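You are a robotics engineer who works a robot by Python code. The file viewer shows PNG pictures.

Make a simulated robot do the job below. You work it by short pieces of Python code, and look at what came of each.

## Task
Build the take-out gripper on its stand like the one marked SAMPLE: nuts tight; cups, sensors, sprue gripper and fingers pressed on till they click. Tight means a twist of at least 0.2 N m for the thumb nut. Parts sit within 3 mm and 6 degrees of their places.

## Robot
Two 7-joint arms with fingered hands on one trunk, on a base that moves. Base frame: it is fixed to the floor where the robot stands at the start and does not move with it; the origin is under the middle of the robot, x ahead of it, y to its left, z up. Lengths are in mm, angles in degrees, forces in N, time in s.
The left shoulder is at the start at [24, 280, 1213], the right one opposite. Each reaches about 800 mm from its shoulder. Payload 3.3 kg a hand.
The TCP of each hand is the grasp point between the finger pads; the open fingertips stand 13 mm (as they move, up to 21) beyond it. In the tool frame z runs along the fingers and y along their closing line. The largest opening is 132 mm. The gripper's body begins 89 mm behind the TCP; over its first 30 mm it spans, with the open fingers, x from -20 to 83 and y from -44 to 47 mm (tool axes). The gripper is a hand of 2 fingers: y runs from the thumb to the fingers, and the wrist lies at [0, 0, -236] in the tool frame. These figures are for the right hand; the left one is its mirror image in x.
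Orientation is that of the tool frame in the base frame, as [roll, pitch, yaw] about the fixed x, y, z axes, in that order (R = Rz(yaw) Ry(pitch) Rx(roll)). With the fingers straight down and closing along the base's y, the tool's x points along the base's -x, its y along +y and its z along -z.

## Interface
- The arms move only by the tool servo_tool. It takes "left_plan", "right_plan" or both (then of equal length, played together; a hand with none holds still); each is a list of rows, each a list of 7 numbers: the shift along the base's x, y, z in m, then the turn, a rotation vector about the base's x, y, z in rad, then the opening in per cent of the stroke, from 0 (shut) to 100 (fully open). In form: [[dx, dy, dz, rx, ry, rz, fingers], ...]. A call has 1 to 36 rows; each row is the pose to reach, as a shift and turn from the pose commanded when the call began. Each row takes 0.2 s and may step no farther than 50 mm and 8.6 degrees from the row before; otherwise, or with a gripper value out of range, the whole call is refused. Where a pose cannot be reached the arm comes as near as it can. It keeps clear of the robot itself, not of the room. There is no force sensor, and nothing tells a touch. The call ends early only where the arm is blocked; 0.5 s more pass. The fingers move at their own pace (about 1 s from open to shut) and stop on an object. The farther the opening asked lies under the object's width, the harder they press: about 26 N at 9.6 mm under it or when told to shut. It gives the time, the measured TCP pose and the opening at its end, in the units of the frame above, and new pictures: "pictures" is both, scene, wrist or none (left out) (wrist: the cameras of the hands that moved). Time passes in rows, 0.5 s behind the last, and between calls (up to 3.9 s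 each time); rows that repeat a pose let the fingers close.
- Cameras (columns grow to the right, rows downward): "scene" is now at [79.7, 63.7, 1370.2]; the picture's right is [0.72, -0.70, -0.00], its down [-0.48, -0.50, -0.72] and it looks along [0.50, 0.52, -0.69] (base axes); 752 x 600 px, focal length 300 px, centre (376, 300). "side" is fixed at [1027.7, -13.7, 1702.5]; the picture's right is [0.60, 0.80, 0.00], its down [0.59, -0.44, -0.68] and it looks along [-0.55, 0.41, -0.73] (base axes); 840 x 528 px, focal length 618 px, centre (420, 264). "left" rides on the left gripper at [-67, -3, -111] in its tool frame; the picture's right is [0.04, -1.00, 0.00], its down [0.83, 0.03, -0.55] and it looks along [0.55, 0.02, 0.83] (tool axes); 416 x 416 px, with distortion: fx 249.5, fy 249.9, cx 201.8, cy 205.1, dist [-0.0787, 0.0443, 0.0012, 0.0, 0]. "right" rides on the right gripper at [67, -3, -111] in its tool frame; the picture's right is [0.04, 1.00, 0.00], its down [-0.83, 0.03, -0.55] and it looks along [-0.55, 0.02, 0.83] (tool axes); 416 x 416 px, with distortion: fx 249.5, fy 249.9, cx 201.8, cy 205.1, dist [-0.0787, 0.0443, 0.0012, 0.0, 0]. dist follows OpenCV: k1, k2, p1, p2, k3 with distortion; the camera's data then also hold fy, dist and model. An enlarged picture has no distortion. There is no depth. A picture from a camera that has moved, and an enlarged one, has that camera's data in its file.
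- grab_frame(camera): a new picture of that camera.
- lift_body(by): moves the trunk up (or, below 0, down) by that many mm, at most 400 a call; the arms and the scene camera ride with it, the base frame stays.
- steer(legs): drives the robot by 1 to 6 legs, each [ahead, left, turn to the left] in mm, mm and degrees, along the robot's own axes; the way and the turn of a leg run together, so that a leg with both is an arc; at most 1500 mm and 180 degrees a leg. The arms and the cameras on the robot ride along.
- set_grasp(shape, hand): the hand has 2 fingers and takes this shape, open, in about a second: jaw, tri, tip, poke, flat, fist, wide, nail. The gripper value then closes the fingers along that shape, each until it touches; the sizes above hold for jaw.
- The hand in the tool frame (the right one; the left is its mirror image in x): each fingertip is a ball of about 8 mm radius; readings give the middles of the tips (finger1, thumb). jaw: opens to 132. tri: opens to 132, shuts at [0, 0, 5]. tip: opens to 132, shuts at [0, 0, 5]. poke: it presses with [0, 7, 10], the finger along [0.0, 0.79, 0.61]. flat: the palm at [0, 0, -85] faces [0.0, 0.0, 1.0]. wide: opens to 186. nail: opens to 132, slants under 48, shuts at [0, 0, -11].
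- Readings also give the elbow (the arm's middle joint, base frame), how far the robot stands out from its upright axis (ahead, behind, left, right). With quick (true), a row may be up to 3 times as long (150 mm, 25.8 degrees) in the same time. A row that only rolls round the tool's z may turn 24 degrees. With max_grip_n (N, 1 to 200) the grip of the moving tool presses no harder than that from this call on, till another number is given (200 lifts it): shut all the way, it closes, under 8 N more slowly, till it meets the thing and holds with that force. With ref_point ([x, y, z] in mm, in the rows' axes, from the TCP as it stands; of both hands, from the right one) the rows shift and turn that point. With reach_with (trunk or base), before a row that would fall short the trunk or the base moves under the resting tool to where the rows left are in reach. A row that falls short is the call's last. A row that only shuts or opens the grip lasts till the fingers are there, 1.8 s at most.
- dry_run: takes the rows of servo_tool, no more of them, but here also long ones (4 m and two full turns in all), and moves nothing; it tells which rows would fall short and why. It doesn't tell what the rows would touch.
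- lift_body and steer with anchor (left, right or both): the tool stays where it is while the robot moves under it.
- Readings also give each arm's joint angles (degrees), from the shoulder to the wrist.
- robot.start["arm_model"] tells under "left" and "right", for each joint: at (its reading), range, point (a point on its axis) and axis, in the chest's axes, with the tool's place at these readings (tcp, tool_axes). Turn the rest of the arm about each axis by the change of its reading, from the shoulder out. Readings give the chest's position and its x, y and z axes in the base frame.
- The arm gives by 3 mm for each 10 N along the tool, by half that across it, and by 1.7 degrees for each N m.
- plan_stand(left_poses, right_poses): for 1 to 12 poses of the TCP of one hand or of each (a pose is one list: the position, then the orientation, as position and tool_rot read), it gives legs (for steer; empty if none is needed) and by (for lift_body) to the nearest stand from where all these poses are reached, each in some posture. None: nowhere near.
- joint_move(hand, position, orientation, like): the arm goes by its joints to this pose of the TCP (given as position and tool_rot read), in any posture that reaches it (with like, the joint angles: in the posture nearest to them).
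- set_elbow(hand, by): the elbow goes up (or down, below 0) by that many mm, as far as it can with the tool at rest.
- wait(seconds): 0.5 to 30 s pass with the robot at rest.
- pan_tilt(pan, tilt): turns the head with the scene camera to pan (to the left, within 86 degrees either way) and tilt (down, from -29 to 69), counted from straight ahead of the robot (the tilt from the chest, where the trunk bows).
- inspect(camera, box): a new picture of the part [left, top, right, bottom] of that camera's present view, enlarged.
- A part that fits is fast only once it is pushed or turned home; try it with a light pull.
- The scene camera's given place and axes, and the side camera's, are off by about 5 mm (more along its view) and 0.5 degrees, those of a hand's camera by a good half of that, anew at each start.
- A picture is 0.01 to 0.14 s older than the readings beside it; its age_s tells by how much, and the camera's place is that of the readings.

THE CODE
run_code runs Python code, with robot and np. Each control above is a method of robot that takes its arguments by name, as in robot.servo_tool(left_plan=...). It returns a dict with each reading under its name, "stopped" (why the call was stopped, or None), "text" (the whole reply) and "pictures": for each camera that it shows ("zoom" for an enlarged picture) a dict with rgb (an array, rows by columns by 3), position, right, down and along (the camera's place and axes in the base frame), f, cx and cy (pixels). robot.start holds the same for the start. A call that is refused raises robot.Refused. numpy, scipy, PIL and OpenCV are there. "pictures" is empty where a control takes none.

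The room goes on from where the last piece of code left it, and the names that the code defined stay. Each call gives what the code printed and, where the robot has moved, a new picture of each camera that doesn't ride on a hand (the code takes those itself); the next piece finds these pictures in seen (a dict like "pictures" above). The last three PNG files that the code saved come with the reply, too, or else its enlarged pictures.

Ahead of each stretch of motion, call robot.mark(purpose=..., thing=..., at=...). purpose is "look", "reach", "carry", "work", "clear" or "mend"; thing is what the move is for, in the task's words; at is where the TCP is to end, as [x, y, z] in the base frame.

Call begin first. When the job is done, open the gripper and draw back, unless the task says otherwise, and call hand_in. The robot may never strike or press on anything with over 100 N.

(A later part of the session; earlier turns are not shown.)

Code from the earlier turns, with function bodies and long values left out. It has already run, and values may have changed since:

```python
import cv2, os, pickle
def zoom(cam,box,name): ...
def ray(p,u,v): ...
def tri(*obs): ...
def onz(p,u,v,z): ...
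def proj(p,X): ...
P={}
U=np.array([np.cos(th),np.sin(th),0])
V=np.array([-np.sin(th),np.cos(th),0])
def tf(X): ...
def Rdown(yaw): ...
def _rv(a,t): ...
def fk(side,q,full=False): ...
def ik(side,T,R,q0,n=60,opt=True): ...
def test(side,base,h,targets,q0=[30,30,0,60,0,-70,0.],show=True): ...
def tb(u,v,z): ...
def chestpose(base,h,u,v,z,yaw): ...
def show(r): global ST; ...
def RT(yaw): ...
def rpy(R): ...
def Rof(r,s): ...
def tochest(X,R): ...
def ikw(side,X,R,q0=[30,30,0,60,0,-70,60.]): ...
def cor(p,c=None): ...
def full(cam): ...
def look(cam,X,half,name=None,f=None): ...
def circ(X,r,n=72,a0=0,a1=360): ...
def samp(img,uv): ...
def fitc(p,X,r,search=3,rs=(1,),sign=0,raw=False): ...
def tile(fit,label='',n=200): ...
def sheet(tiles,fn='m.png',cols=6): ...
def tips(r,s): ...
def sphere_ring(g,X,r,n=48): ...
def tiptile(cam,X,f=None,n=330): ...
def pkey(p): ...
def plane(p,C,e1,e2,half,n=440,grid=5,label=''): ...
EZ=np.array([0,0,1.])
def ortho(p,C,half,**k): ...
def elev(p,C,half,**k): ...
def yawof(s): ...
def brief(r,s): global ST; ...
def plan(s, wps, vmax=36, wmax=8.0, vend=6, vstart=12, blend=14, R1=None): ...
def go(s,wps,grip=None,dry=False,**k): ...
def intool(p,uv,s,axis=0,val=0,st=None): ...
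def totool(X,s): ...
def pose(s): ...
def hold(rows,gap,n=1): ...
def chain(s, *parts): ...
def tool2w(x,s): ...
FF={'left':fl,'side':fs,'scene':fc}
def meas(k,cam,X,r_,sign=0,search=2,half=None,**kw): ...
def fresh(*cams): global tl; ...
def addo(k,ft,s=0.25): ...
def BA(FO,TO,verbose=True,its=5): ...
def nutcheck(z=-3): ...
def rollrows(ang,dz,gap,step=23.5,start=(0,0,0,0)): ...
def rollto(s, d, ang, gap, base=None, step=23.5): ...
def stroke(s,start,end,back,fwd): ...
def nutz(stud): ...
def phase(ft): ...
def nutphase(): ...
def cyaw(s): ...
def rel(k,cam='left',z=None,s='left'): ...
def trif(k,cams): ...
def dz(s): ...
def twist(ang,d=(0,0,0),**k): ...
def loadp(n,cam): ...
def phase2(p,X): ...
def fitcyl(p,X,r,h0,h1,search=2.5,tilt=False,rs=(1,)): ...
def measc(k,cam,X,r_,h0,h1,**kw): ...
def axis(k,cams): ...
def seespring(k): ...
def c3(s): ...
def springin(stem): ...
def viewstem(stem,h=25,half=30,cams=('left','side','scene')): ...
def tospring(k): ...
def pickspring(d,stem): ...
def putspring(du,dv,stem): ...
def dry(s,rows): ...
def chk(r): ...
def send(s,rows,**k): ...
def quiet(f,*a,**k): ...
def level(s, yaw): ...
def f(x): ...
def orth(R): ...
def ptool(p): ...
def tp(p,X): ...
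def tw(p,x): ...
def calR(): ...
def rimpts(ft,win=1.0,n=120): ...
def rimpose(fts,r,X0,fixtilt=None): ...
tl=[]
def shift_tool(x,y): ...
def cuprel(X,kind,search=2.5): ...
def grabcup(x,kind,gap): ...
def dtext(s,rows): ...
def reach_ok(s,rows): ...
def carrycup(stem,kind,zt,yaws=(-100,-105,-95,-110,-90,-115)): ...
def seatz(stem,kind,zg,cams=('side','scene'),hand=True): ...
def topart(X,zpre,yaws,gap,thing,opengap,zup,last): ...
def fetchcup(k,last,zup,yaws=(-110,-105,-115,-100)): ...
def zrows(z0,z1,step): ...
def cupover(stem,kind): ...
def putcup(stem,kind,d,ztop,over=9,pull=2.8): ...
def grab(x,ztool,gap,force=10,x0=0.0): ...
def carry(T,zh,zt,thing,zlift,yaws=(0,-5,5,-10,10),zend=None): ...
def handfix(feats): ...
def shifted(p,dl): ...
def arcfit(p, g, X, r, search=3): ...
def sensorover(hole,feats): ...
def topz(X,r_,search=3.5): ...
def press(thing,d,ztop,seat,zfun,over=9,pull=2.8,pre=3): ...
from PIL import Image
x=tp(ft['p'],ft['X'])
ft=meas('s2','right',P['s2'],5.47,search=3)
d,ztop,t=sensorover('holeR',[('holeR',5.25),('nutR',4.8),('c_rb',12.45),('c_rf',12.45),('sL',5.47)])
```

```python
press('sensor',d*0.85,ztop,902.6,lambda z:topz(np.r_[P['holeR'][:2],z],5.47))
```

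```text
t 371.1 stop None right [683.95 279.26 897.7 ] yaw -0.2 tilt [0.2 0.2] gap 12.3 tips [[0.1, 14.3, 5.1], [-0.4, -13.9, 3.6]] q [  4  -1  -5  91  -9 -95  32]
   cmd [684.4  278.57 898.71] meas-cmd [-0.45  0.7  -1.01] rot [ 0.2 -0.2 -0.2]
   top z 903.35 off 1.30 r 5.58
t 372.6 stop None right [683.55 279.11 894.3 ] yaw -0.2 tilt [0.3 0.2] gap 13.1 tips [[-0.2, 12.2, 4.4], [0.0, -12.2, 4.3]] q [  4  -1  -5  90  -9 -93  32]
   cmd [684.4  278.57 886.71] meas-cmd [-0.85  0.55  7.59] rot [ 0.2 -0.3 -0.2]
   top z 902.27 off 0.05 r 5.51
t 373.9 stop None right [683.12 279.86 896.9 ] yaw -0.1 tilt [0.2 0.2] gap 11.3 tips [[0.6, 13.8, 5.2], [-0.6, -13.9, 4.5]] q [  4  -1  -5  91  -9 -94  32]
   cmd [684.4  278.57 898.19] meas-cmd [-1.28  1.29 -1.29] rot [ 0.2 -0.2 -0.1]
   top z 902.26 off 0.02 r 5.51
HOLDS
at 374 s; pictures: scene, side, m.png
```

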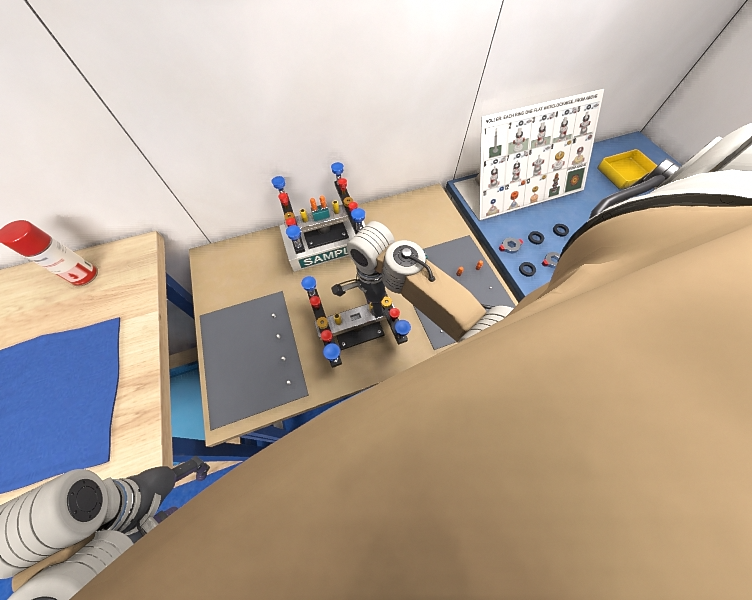

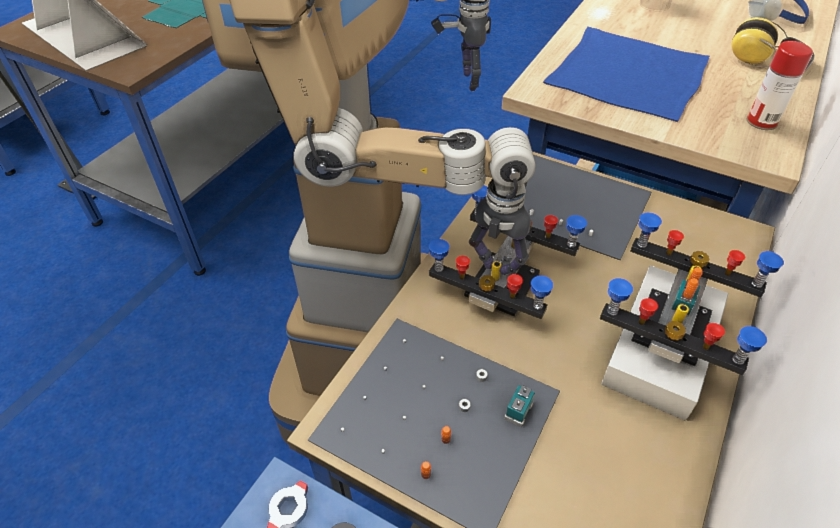

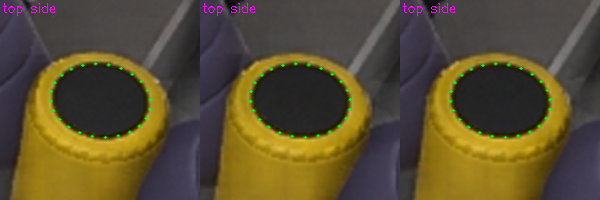

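```python
fresh('side','scene','right')
Cg=tb(817.6,85.7,835);Cs=tb(986,324.5,950)
def big(cam,X,half,n=600):
    p=look(cam,X,half);im=Image.fromarray(p['rgb']);w,h=im.size;s=n/max(w,h);return p,im.resize((int(w*s),int(h*s)))
pa,a=big('side',Cg,42);pb,b=big('side',Cs,55);pc,c=big('scene',Cs,55)
W=Image.new('RGB',(1800,600));W.paste(a,(0,0));W.paste(b,(600,0));W.paste(c,(1200,0));W.save('g.png')
```

```text
at 374 s; pictures: g.png
```

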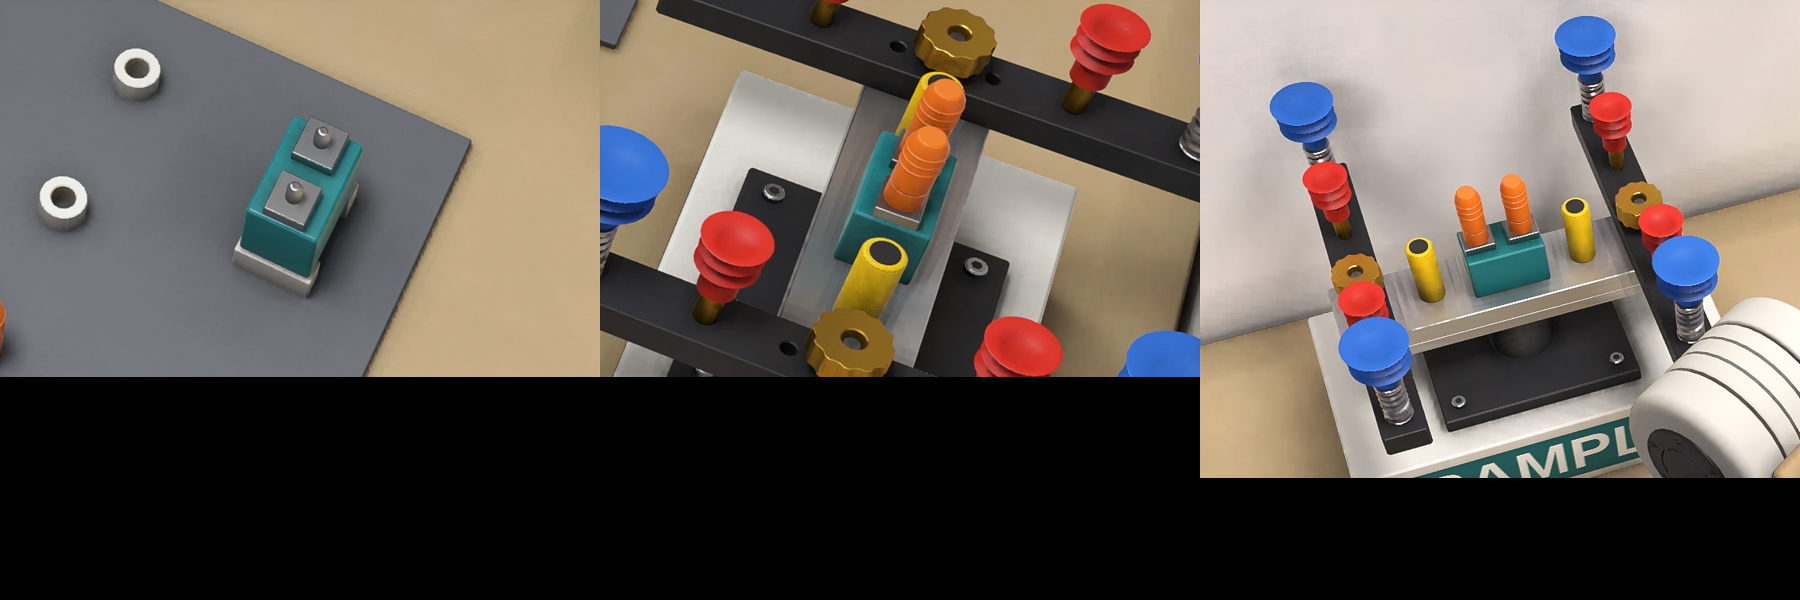

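```python
p=look('side',tb(817.6,85.7,840),28)
ims=[ortho(p,tb(817.6,85.7,z),30,n=600,label=str(z)) for z in (843,847)]
ims.append(plane(p,tb(817.6,62.7,830),U,EZ,30,n=600,label='end face v=62.7'))
Image.fromarray(np.hstack(ims)).save('g.png')
Image.fromarray(p['rgb']).resize((1260,792)).save('g2.png');print(p['rgb'].shape)
ps=look('scene',tb(817.6,85.7,840),28);Image.fromarray(ps['rgb']).save('g3.png')
```

```text
(528, 840, 3)
at 374 s; pictures: g.png, g2.png, g3.png
```

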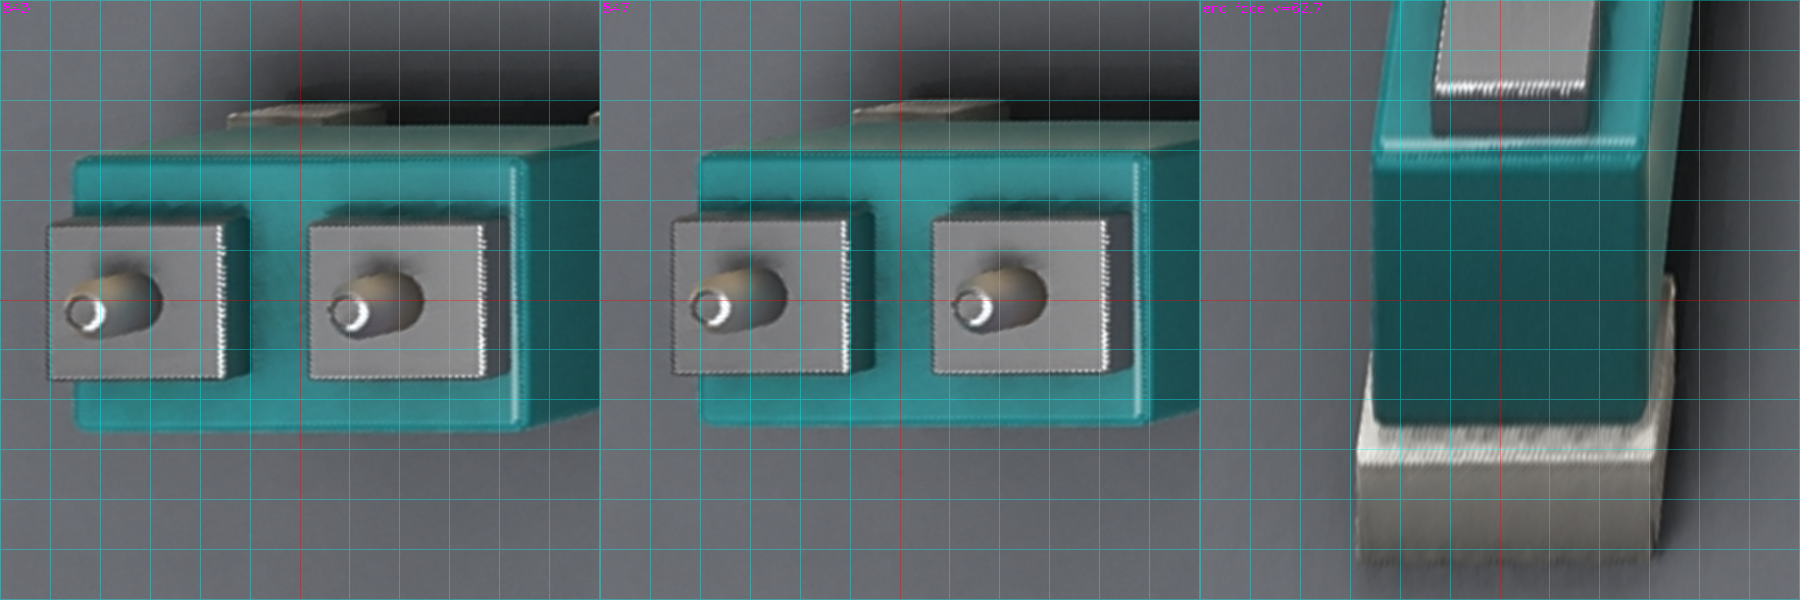

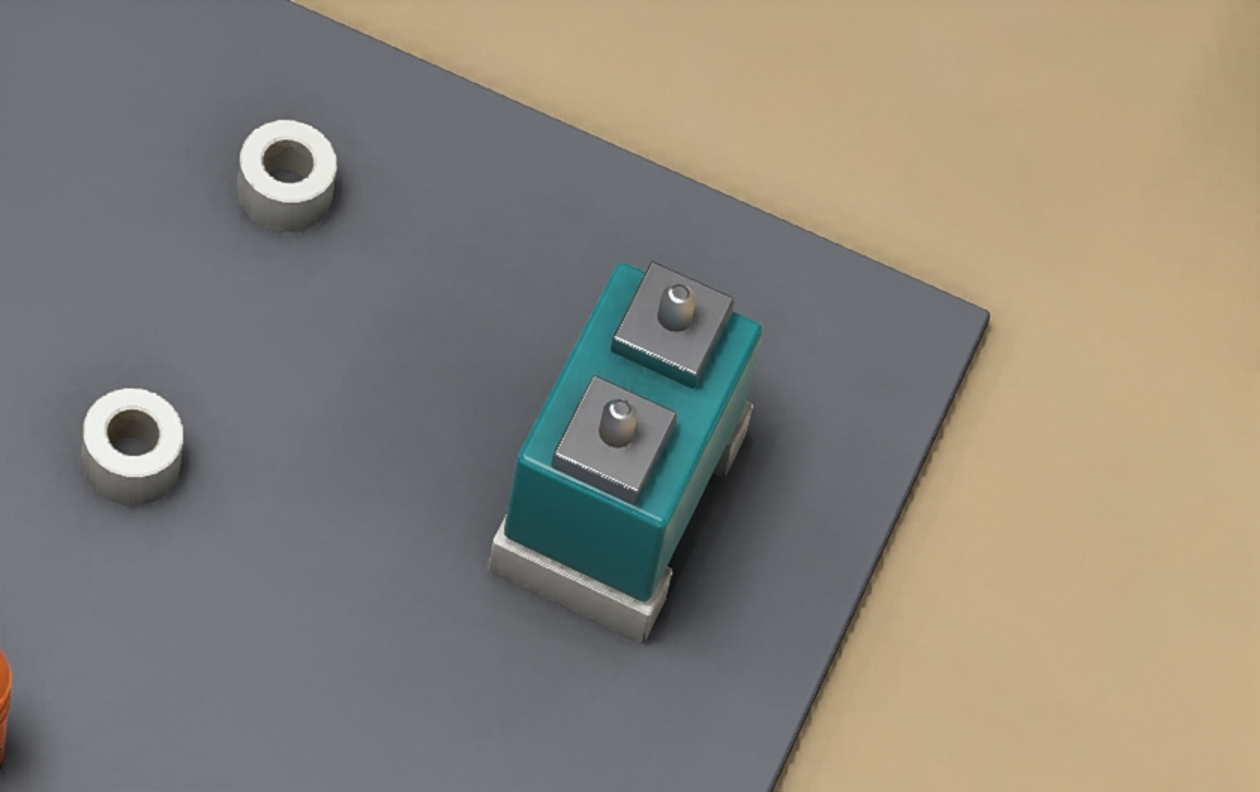

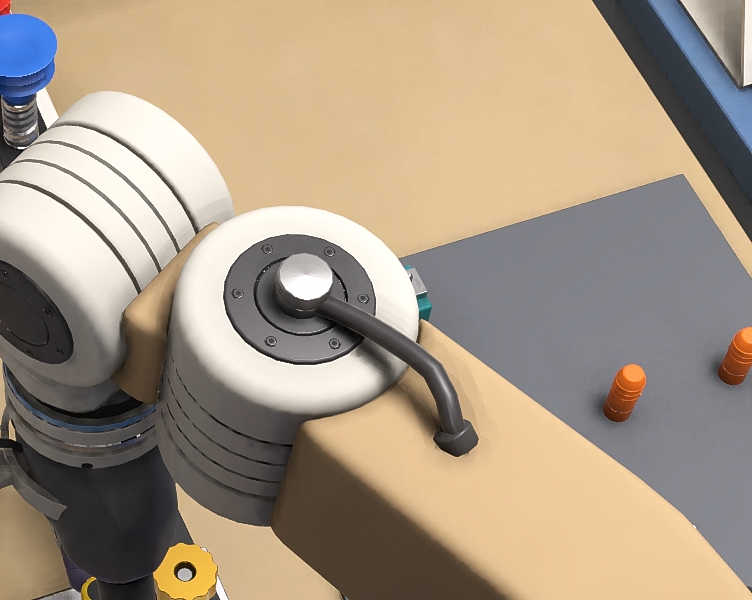

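```python
Gc=np.array([818.2,85.6,844.])
topart(Gc,863,(0,),44,'sprue gripper',28,958,'sensor')
fresh('right','side')
ph=look('right',tb(*Gc),36,f=FF['right']);ps=look('side',tb(*Gc),36,f=FF['side'])
ims=[ortho(ph,tb(Gc[0],Gc[1],z),30,n=600,label='hand '+str(z)) for z in (844,848.3)]
ims.append(plane(ph,tb(Gc[0],Gc[1]+23,830),-U,EZ,30,n=600,label='end face'))
Image.fromarray(np.hstack(ims)).save('g.png');Image.fromarray(FF['right']['rgb']).resize((832,832)).save('h.png')
print(tp(ph,tb(*Gc)))
```

```text
t 374.8 stop None right [684.09 279.09 898.3 ] yaw -0.2 tilt [0.2 0.2] gap 27.5 tips [[-0.3, 20.4, 5.0], [0.0, -22.7, 4.2]] q [  4  -1  -5  91  -9 -95  32]
   cmd [684.4  278.57 898.19] meas-cmd [-0.31  0.52  0.11] rot [ 0.2 -0.2 -0.2]
t 378.6 stop None right [817.49  85.55 863.1 ] yaw -0.2 tilt [0.2 0.2] gap 42.7 tips [[0.6, 29.5, 4.9], [0.4, -30.1, 5.0]] q [ 26  14  21  47 -12 -76   4]
   cmd [818.2  85.6 863. ] meas-cmd [-0.71 -0.05  0.1 ] rot [ 0.2 -0.2 -0.2]
[-0.37 -0.01 17.74]
at 379 s; pictures: scene, side, g.png, h.png
```

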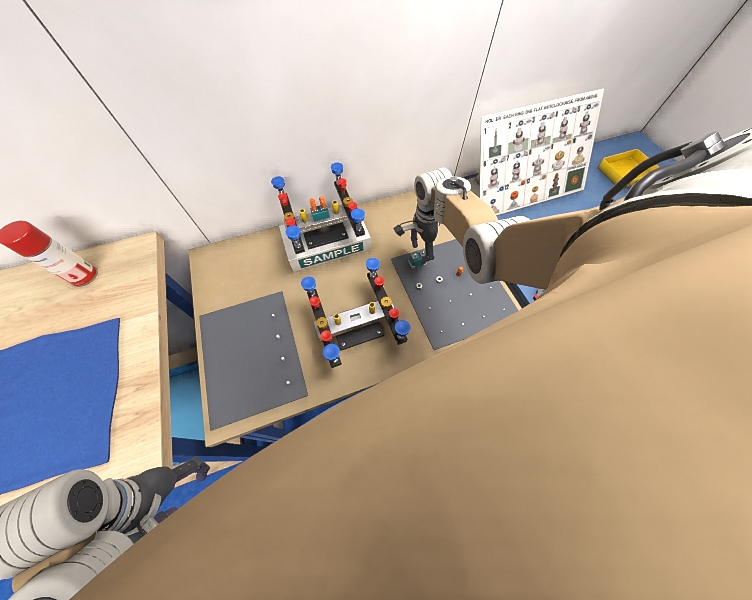

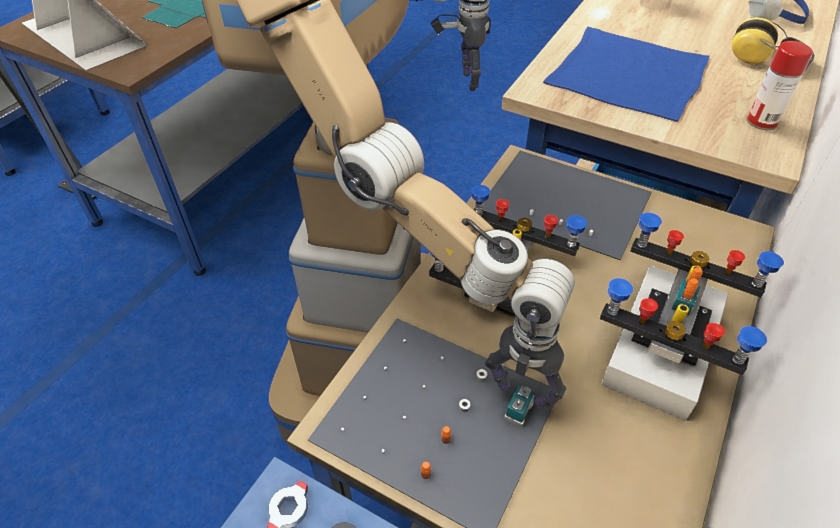

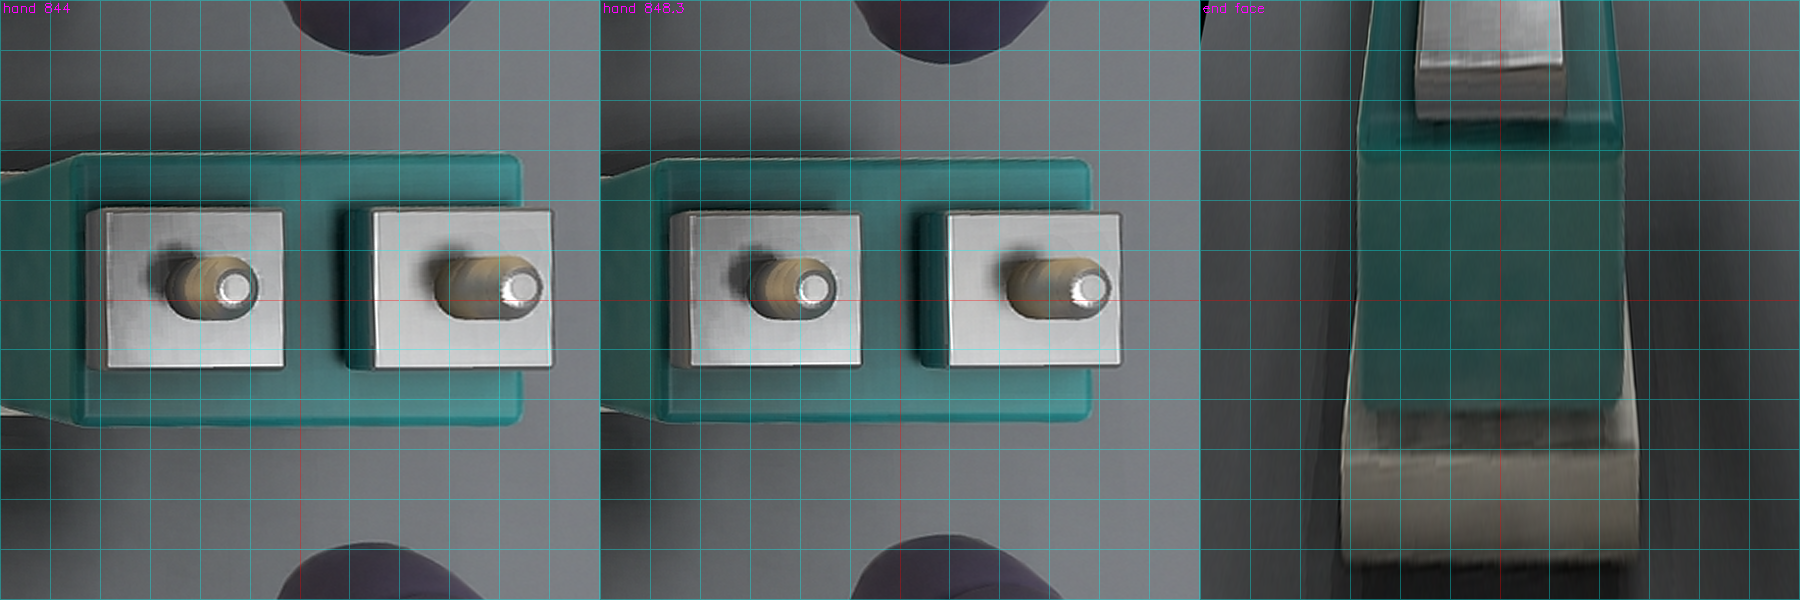

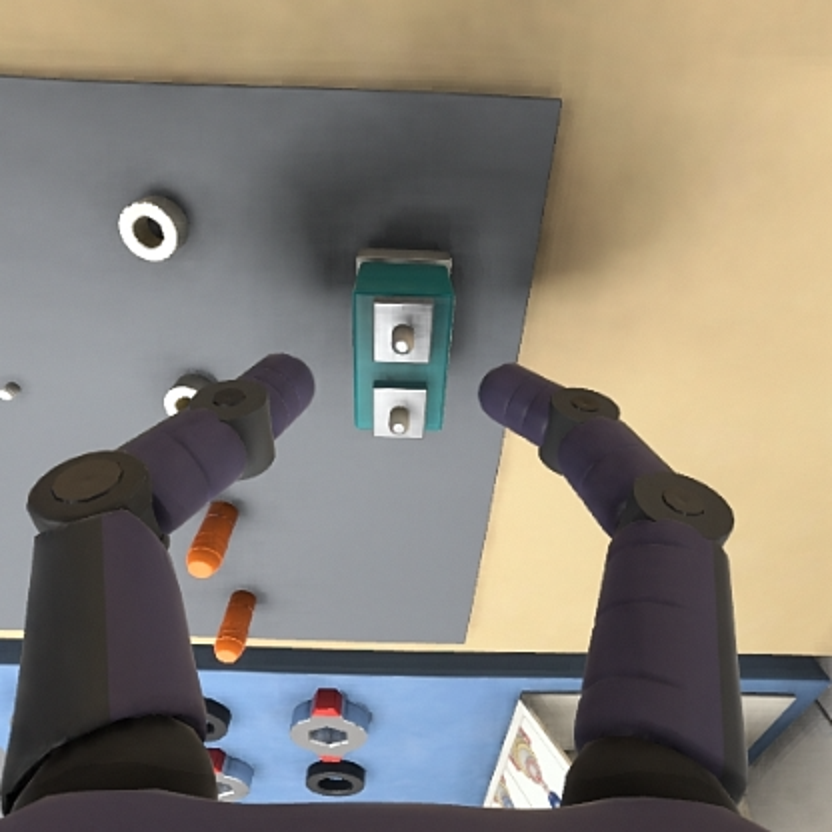

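```python
x=tp(ph,tb(Gc[0]+1.05,Gc[1]-0.3,844));print(x)
robot.mark(purpose='reach',thing='sprue gripper',at=list(tb(819,85.2,841.5)))
grab(x,-3.8,41,force=12)
fresh('right','side')
ph=look('right',tb(*Gc),36,f=FF['right']);ps=look('side',tb(*Gc),36,f=FF['side'])
ims=[ortho(ph,tb(Gc[0],Gc[1],848.3),30,n=600,label='hand'),ortho(ps,tb(Gc[0],Gc[1],848.3),30,n=600,label='side'),plane(ps,tb(Gc[0],62.7,830),U,EZ,30,n=600,label='end face')]
Image.fromarray(np.hstack(ims)).save('g.png');print(tp(ph,tb(*Gc)))
```

```text
[-0.67  1.04 17.74]
t 380.8 stop None right [818.65  84.71 841.1 ] yaw -0.2 tilt [0.2 0.3] gap 23.6 tips [[0.6, 19.8, 5.0], [-0.3, -19.0, 3.7]] q [ 30  16  19  36 -10 -68   3]
   cmd [819.24  84.93 841.46] meas-cmd [-0.59 -0.23 -0.36] rot [ 0.3 -0.2 -0.2]
[ 0.32 -0.97 -2.54]
at 381 s; pictures: scene, side, g.png
```

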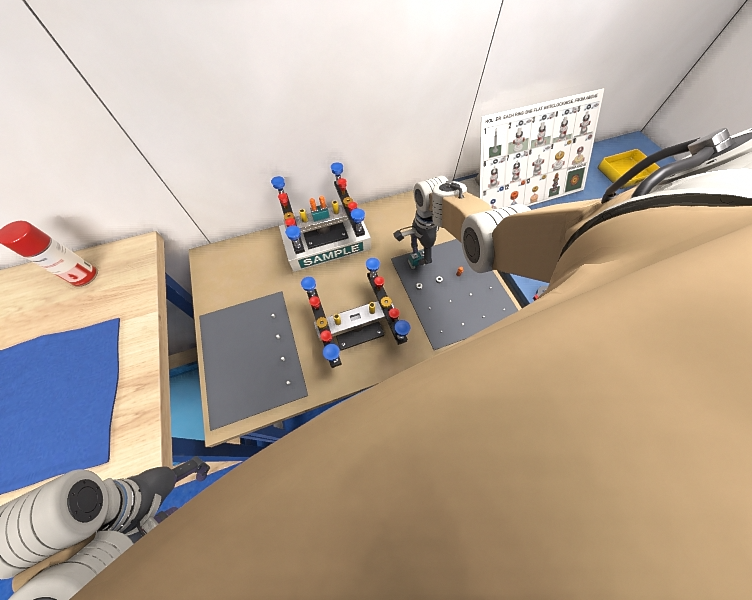

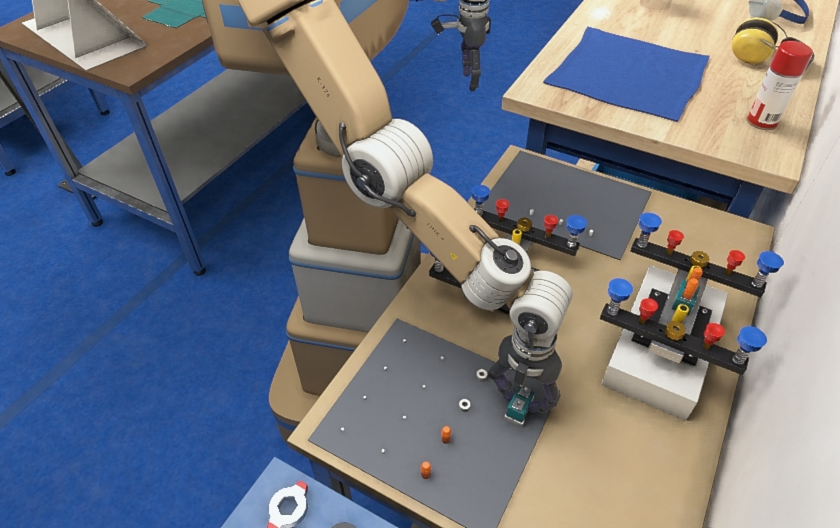

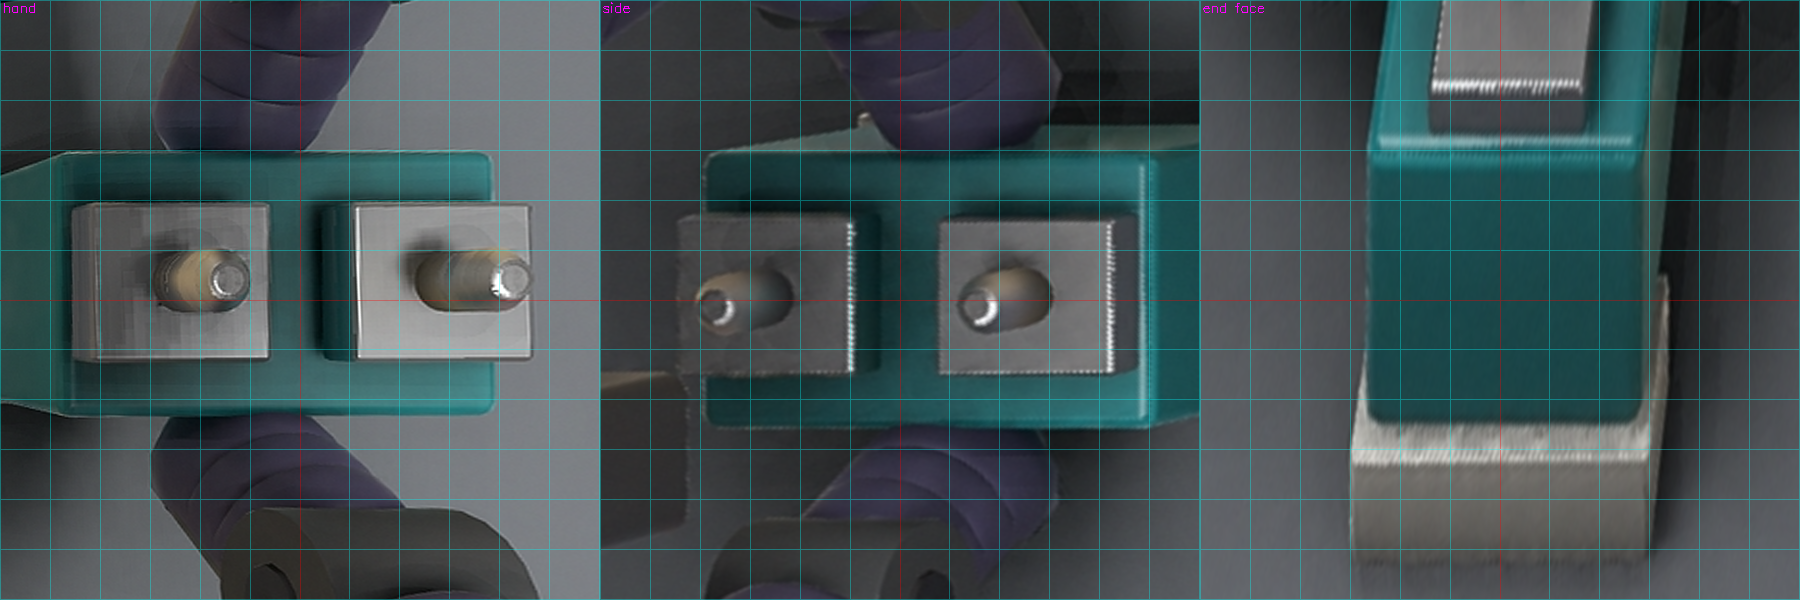

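```python
ph0,ps0=ph,ps;FH0=FF['right']
PK=np.array([683.2,324.35,865.5])
pp=look('side',tb(*PK),25);pq=look('scene',tb(*PK),25)
Image.fromarray(np.hstack([ortho(pp,tb(*PK),25,n=600,label='side'),ortho(pq,tb(*PK),25,n=600,label='scene')])).save('pk.png')
carry(PK+[0.6,-0.6,0],908,964,'sprue gripper',880,yaws=(0,),zend=890)
fresh('right','side')
c=c3('right');G1=np.array([PK[0],PK[1],844+c[2]-841.46])
ph=look('right',tb(*G1),36,f=FF['right']);ps=look('side',tb(*G1)-12*EZ,40,f=FF['side'])
ims=[ortho(ph,tb(G1[0],G1[1],G1[2]+4.3),30,n=600,label='hand'),ortho(ps,tb(G1[0],G1[1],G1[2]+4.3),30,n=600,label='side'),plane(ps,tb(G1[0],G1[1]-22.9,G1[2]-14),U,EZ,30,n=600,label='end face')]
Image.fromarray(np.hstack(ims)).save('g.png');print(tp(ph,tb(*G1)))
Image.fromarray(np.hstack([cv2.resize(FF['right']['rgb'],(792,792)),cv2.resize(ps['rgb'],(1260,792))])).save('h.png')
```

```text
t 384.9 stop None right [682.81 323.49 906.6 ] yaw -0.2 tilt [0.2 0.2] gap 23.1 tips [[0.6, 19.8, 5.0], [-0.7, -19.6, 4.7]] q [  8  -3 -11  88 -12 -96  41]
   cmd [683.8  323.75 908.  ] meas-cmd [-0.99 -0.26 -1.4 ] rot [ 0.2 -0.2 -0.2]
[-0.17 -0.62 -1.81]
at 385 s; pictures: scene, side, pk.png, g.png
```

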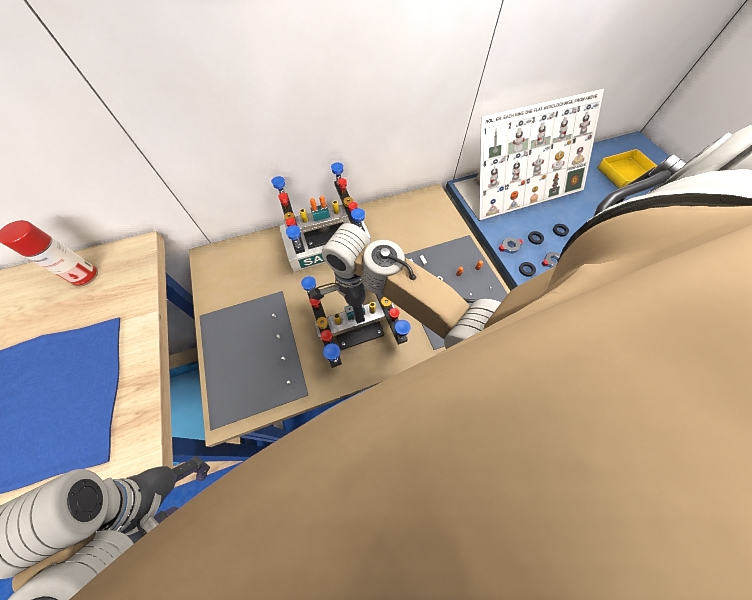

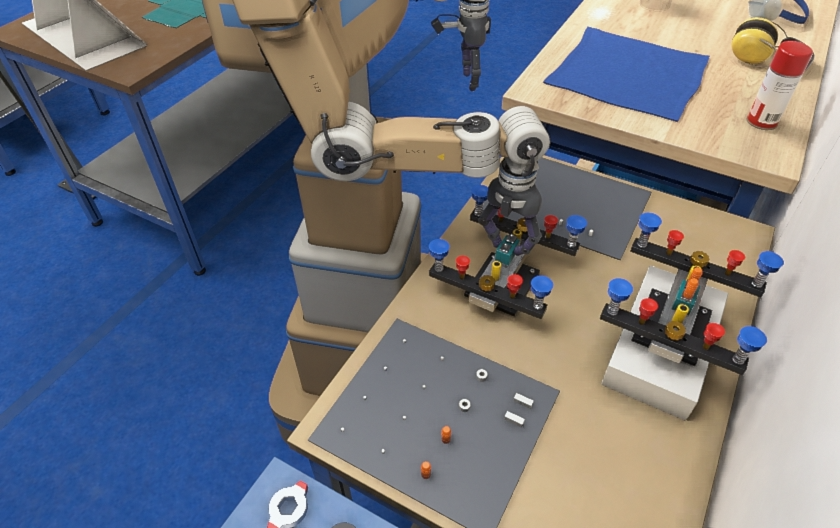

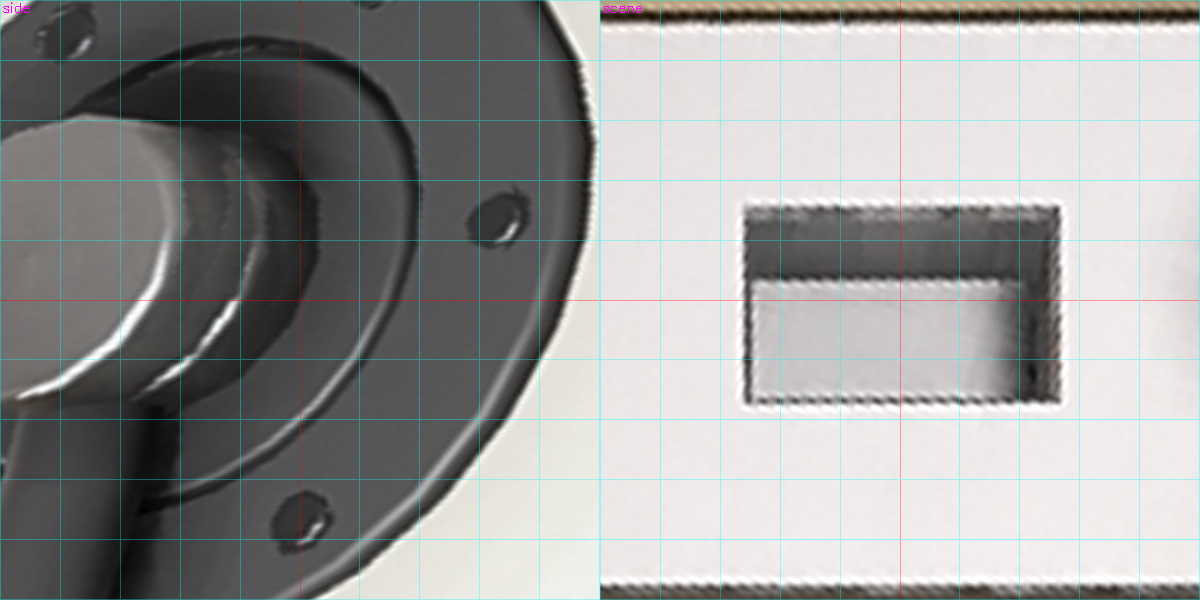

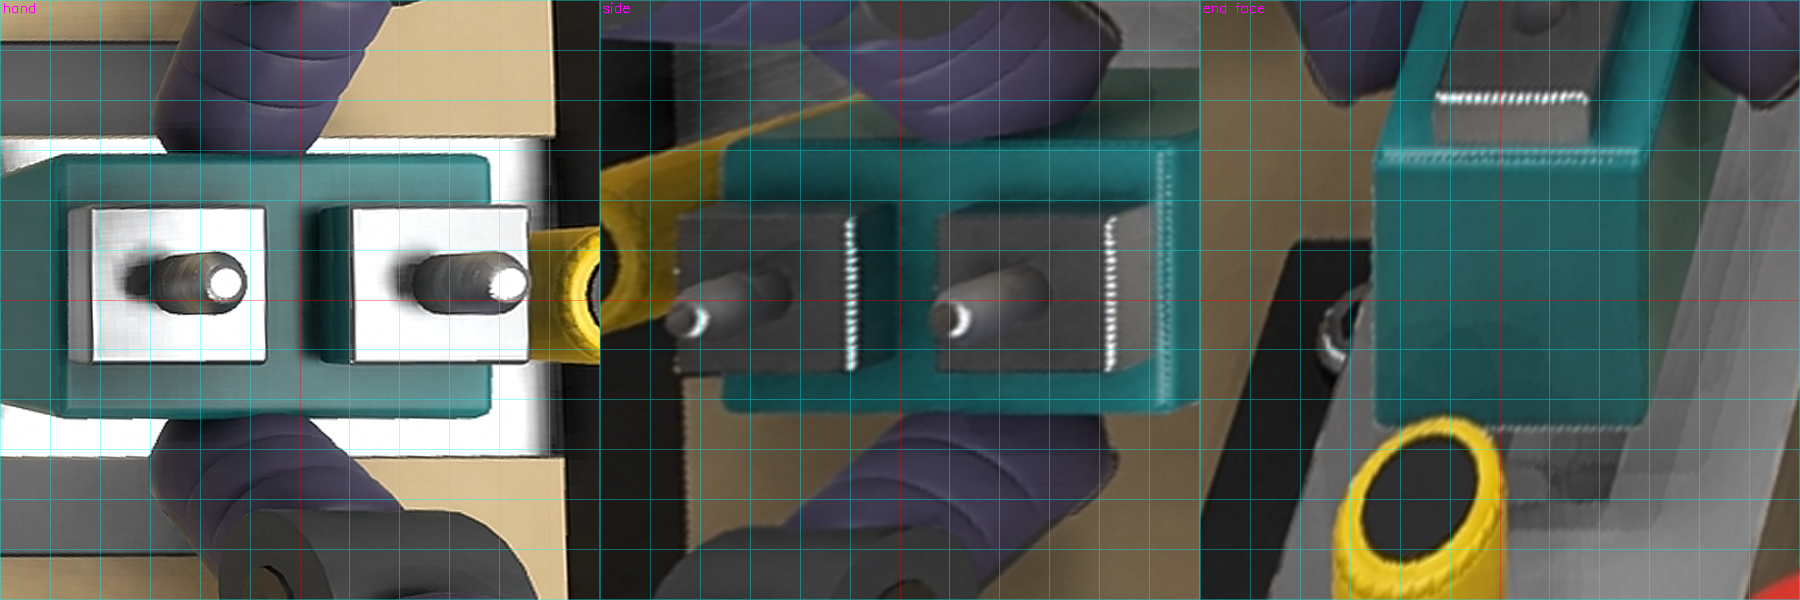

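```python
P['sR']=np.r_[P['holeR'][:2],902.3]
tl.clear()
dl=handfix([('sL',5.47),('sR',5.47),('nutR',4.8),('c_rb',12.45),('c_rf',12.45)])
res=[]
for sgn in (1,-1):
    X=tb(PK[0]+.7,PK[1]+13*sgn,G1[2]+12.3)
    a=quiet(meas,'pin','right',X-dl,1.5,search=2.5,half=6);b=quiet(meas,'pin','side',X,1.5,search=2.5,half=6)
    T,e=tri((shifted(a['p'],dl),*a['uv']),(cor(b['p']),*b['uv']));print(tf(T),e,a['r'],b['r']);res.append(tf(T))
print((res[0]+res[1])/2-PK,res[0]-res[1])
sheet(tl)
pq=look('scene',tb(*PK)+20*EZ,40)
Image.fromarray(np.hstack([plane(pq,tb(PK[0]-14,PK[1],885),-V,EZ,35,n=700,label='scene front face'),plane(pq,tb(PK[0]-7.5,PK[1],875),-V,EZ,35,n=700,label='scene plug face')])).save('pk.png')
```

```text
sL [0.66 0.51] r 5.59 sc 10.3 True
   sR [ 0.38 -0.3 ] r 5.67 sc 14.5 True
   nutR [ 0.59 -0.13] r 4.87 sc 10.2 True
   c_rb [0.76 0.24] r 12.48 sc 10.9 True
   c_rf [0.42 0.56] r 12.46 sc 10.5 True
  hand camera shift [-0.54 -0.48 -0.3 ] res [ 0.07  0.12 -0.01 -0.05 -0.29  0.24  0.08 -0.07  0.11  0.07  0.13 -0.09 -0.15  0.13 -0.24]
[684.22 336.94 924.18] [0.08, 0.08] 1.3183844865548684 1.4179873683206428
[683.86 310.16 923.04] [0.29, 0.29] 1.4472885082146096 0.8124517908454507
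[ 0.84 -0.8  58.11] [ 0.36 26.78  1.15]
at 385 s; pictures: m.png, pk.png
```

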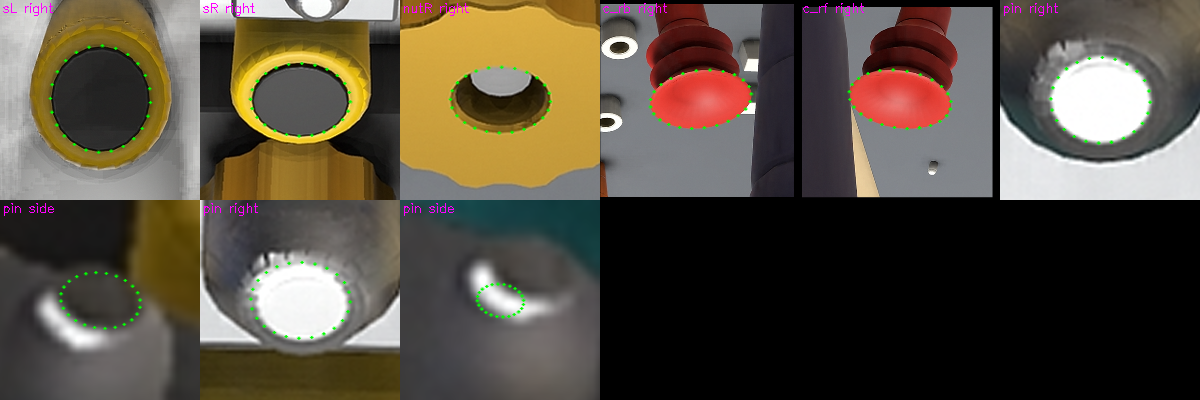

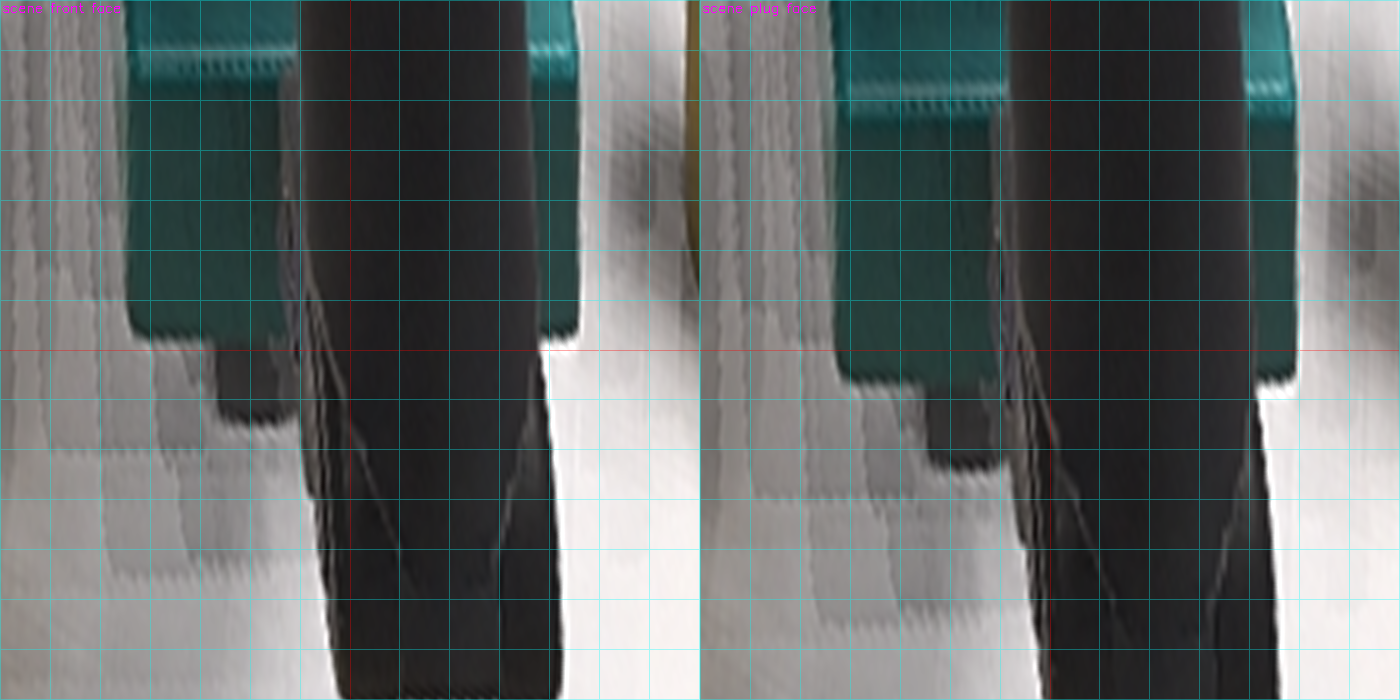

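```python
def endface(z,p=None):
    p=p or look('side',tb(PK[0],PK[1]-23,z),25,f=FF['side'])
    return plane(p,tb(PK[0],PK[1]-22.9,z),U,EZ,20,n=401,grid=0)
zh_=G1[2]+1.4   # body top while hovering (pin top 924.2 - 12.3)
TM=endface(zh_,ps)[110:240,140:345]
def gz(zpin):
    im=endface(zpin-12.3);R_=cv2.matchTemplate(im,TM,cv2.TM_CCOEFF_NORMED);_,sc,_,(j,i)=cv2.minMaxLoc(R_)
    z=zpin-(i-110)*.1;tl.append(cv2.resize(im,(200,200)));print('   pin top z %.2f du %.2f score %.2f'%(z,(j-140)*.1,sc));return z
tl.clear()
d=np.array([-0.8,0.35]);ztop=924.2;seat=904.6
c=c3('right');zs=c[2]-(ztop-seat)
go('right',[(c[0]+d[0],c[1]+d[1],c[2]-2.5,0,0),(c[0]+d[0],c[1]+d[1],zs+4,0,0)],vmax=4,vstart=3,vend=3,blend=1)
fresh('right','side');z=gz(seat+4);sheet(tl)
pq=look('scene',tb(*PK)+10*EZ,40);ps=look('side',tb(*PK)+15*EZ,40)
Image.fromarray(np.hstack([plane(pq,tb(PK[0]-14,PK[1],880),-V,EZ,35,n=700,label='scene front face'),plane(ps,tb(PK[0]+14,PK[1],880),V,EZ,35,n=700,label='side back face')])).save('pk.png')
```

```text
t 386.3 stop None right [683.46 324.95 893.4 ] yaw -0.2 tilt [0.2 0.2] gap 23.1 tips [[0.6, 19.8, 5.0], [-0.7, -19.6, 4.7]] q [  8  -2 -12  84 -11 -92  42]
   cmd [683.  324.1 892.4] meas-cmd [0.46 0.85 1.  ] rot [ 0.2 -0.2 -0.2]
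   pin top z 909.00 du -0.60 score 0.95
at 386 s; pictures: scene, side, m.png, pk.png
```

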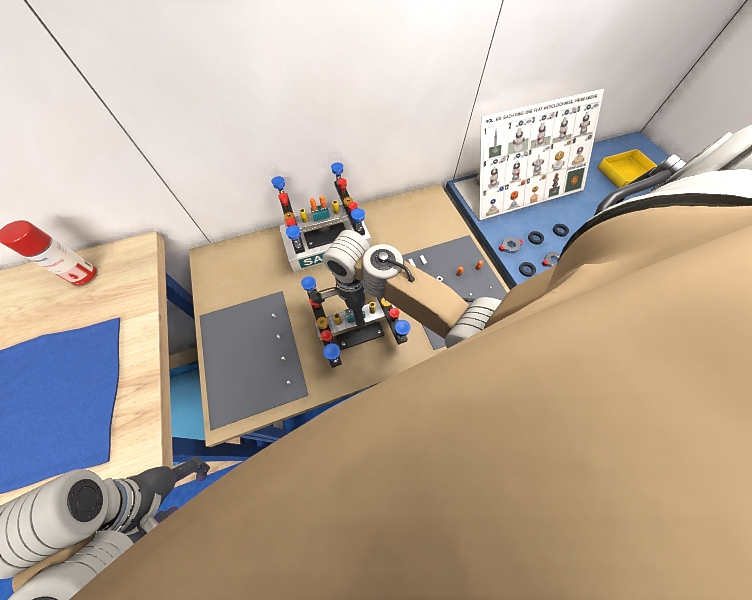

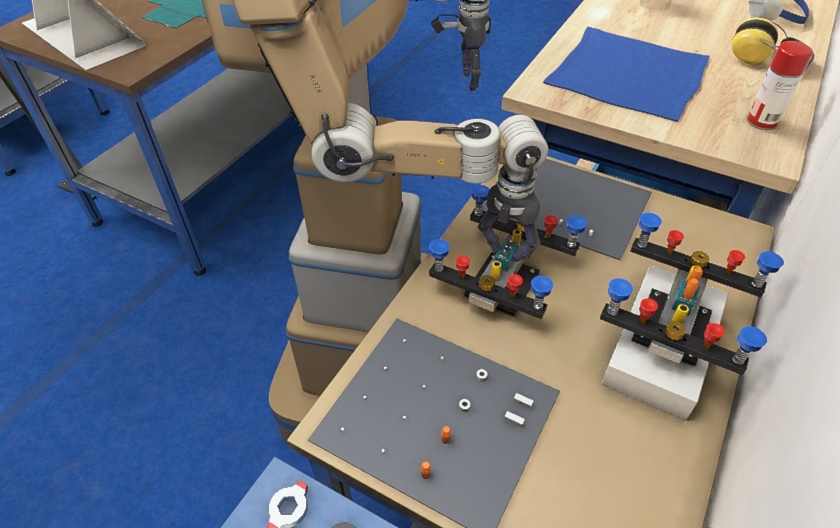

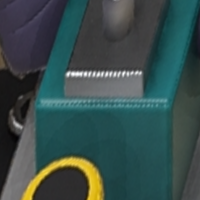

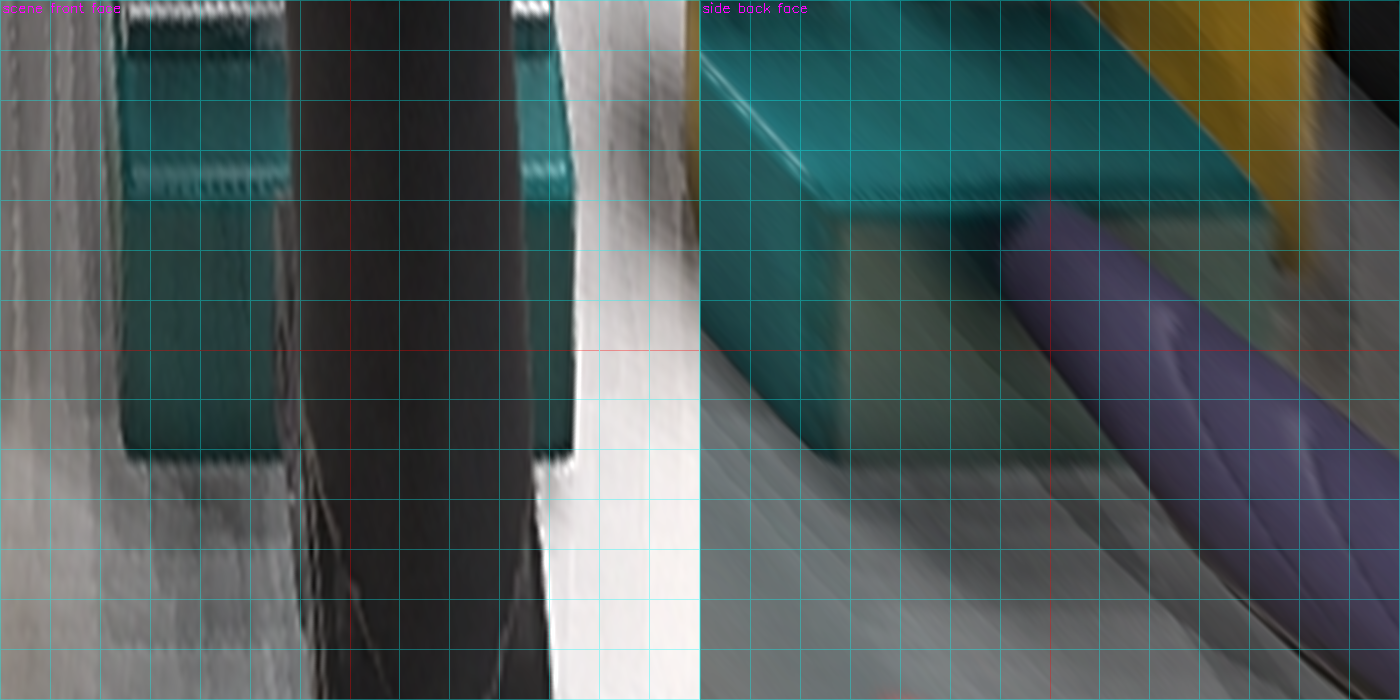

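```python
c=c3('right');robot.mark(purpose='work',thing='sprue gripper',at=list(tb(c[0],c[1],zs-9)))
send('right',[[0,0,0,0,0,0,0]]+zrows(c[2],zs-9,2.4),max_grip_n=200)
fresh('right','side');z1=gz(905.5)
pq=look('scene',tb(*PK)+10*EZ,40);ps=look('side',tb(*PK)+15*EZ,40)
pS=look('scene',tb(986.5,324.9,940),40)
Image.fromarray(np.hstack([plane(pq,tb(PK[0]-14,PK[1],880),-V,EZ,30,n=600,label='scene front face'),plane(ps,tb(PK[0]+14,PK[1],880),V,EZ,30,n=600,label='side back face'),plane(pS,tb(986.3-14,324.9,940),-V,EZ,30,n=600,label='sample front face')])).save('pk.png');tl.clear()
```

```text
t 388.0 stop None right [682.98 324.61 887.7 ] yaw -0.2 tilt [0.3 0.3] gap 24.0 tips [[-0.3, 18.9, 4.0], [0.6, -18.1, 3.7]] q [  8  -2 -12  83 -11 -91  42]
   cmd [683.  324.1 879.4] meas-cmd [-0.02  0.51  8.3 ] rot [ 0.3 -0.3 -0.2]
   pin top z 907.00 du -1.10 score 0.94
at 388 s; pictures: scene, side, pk.png
```

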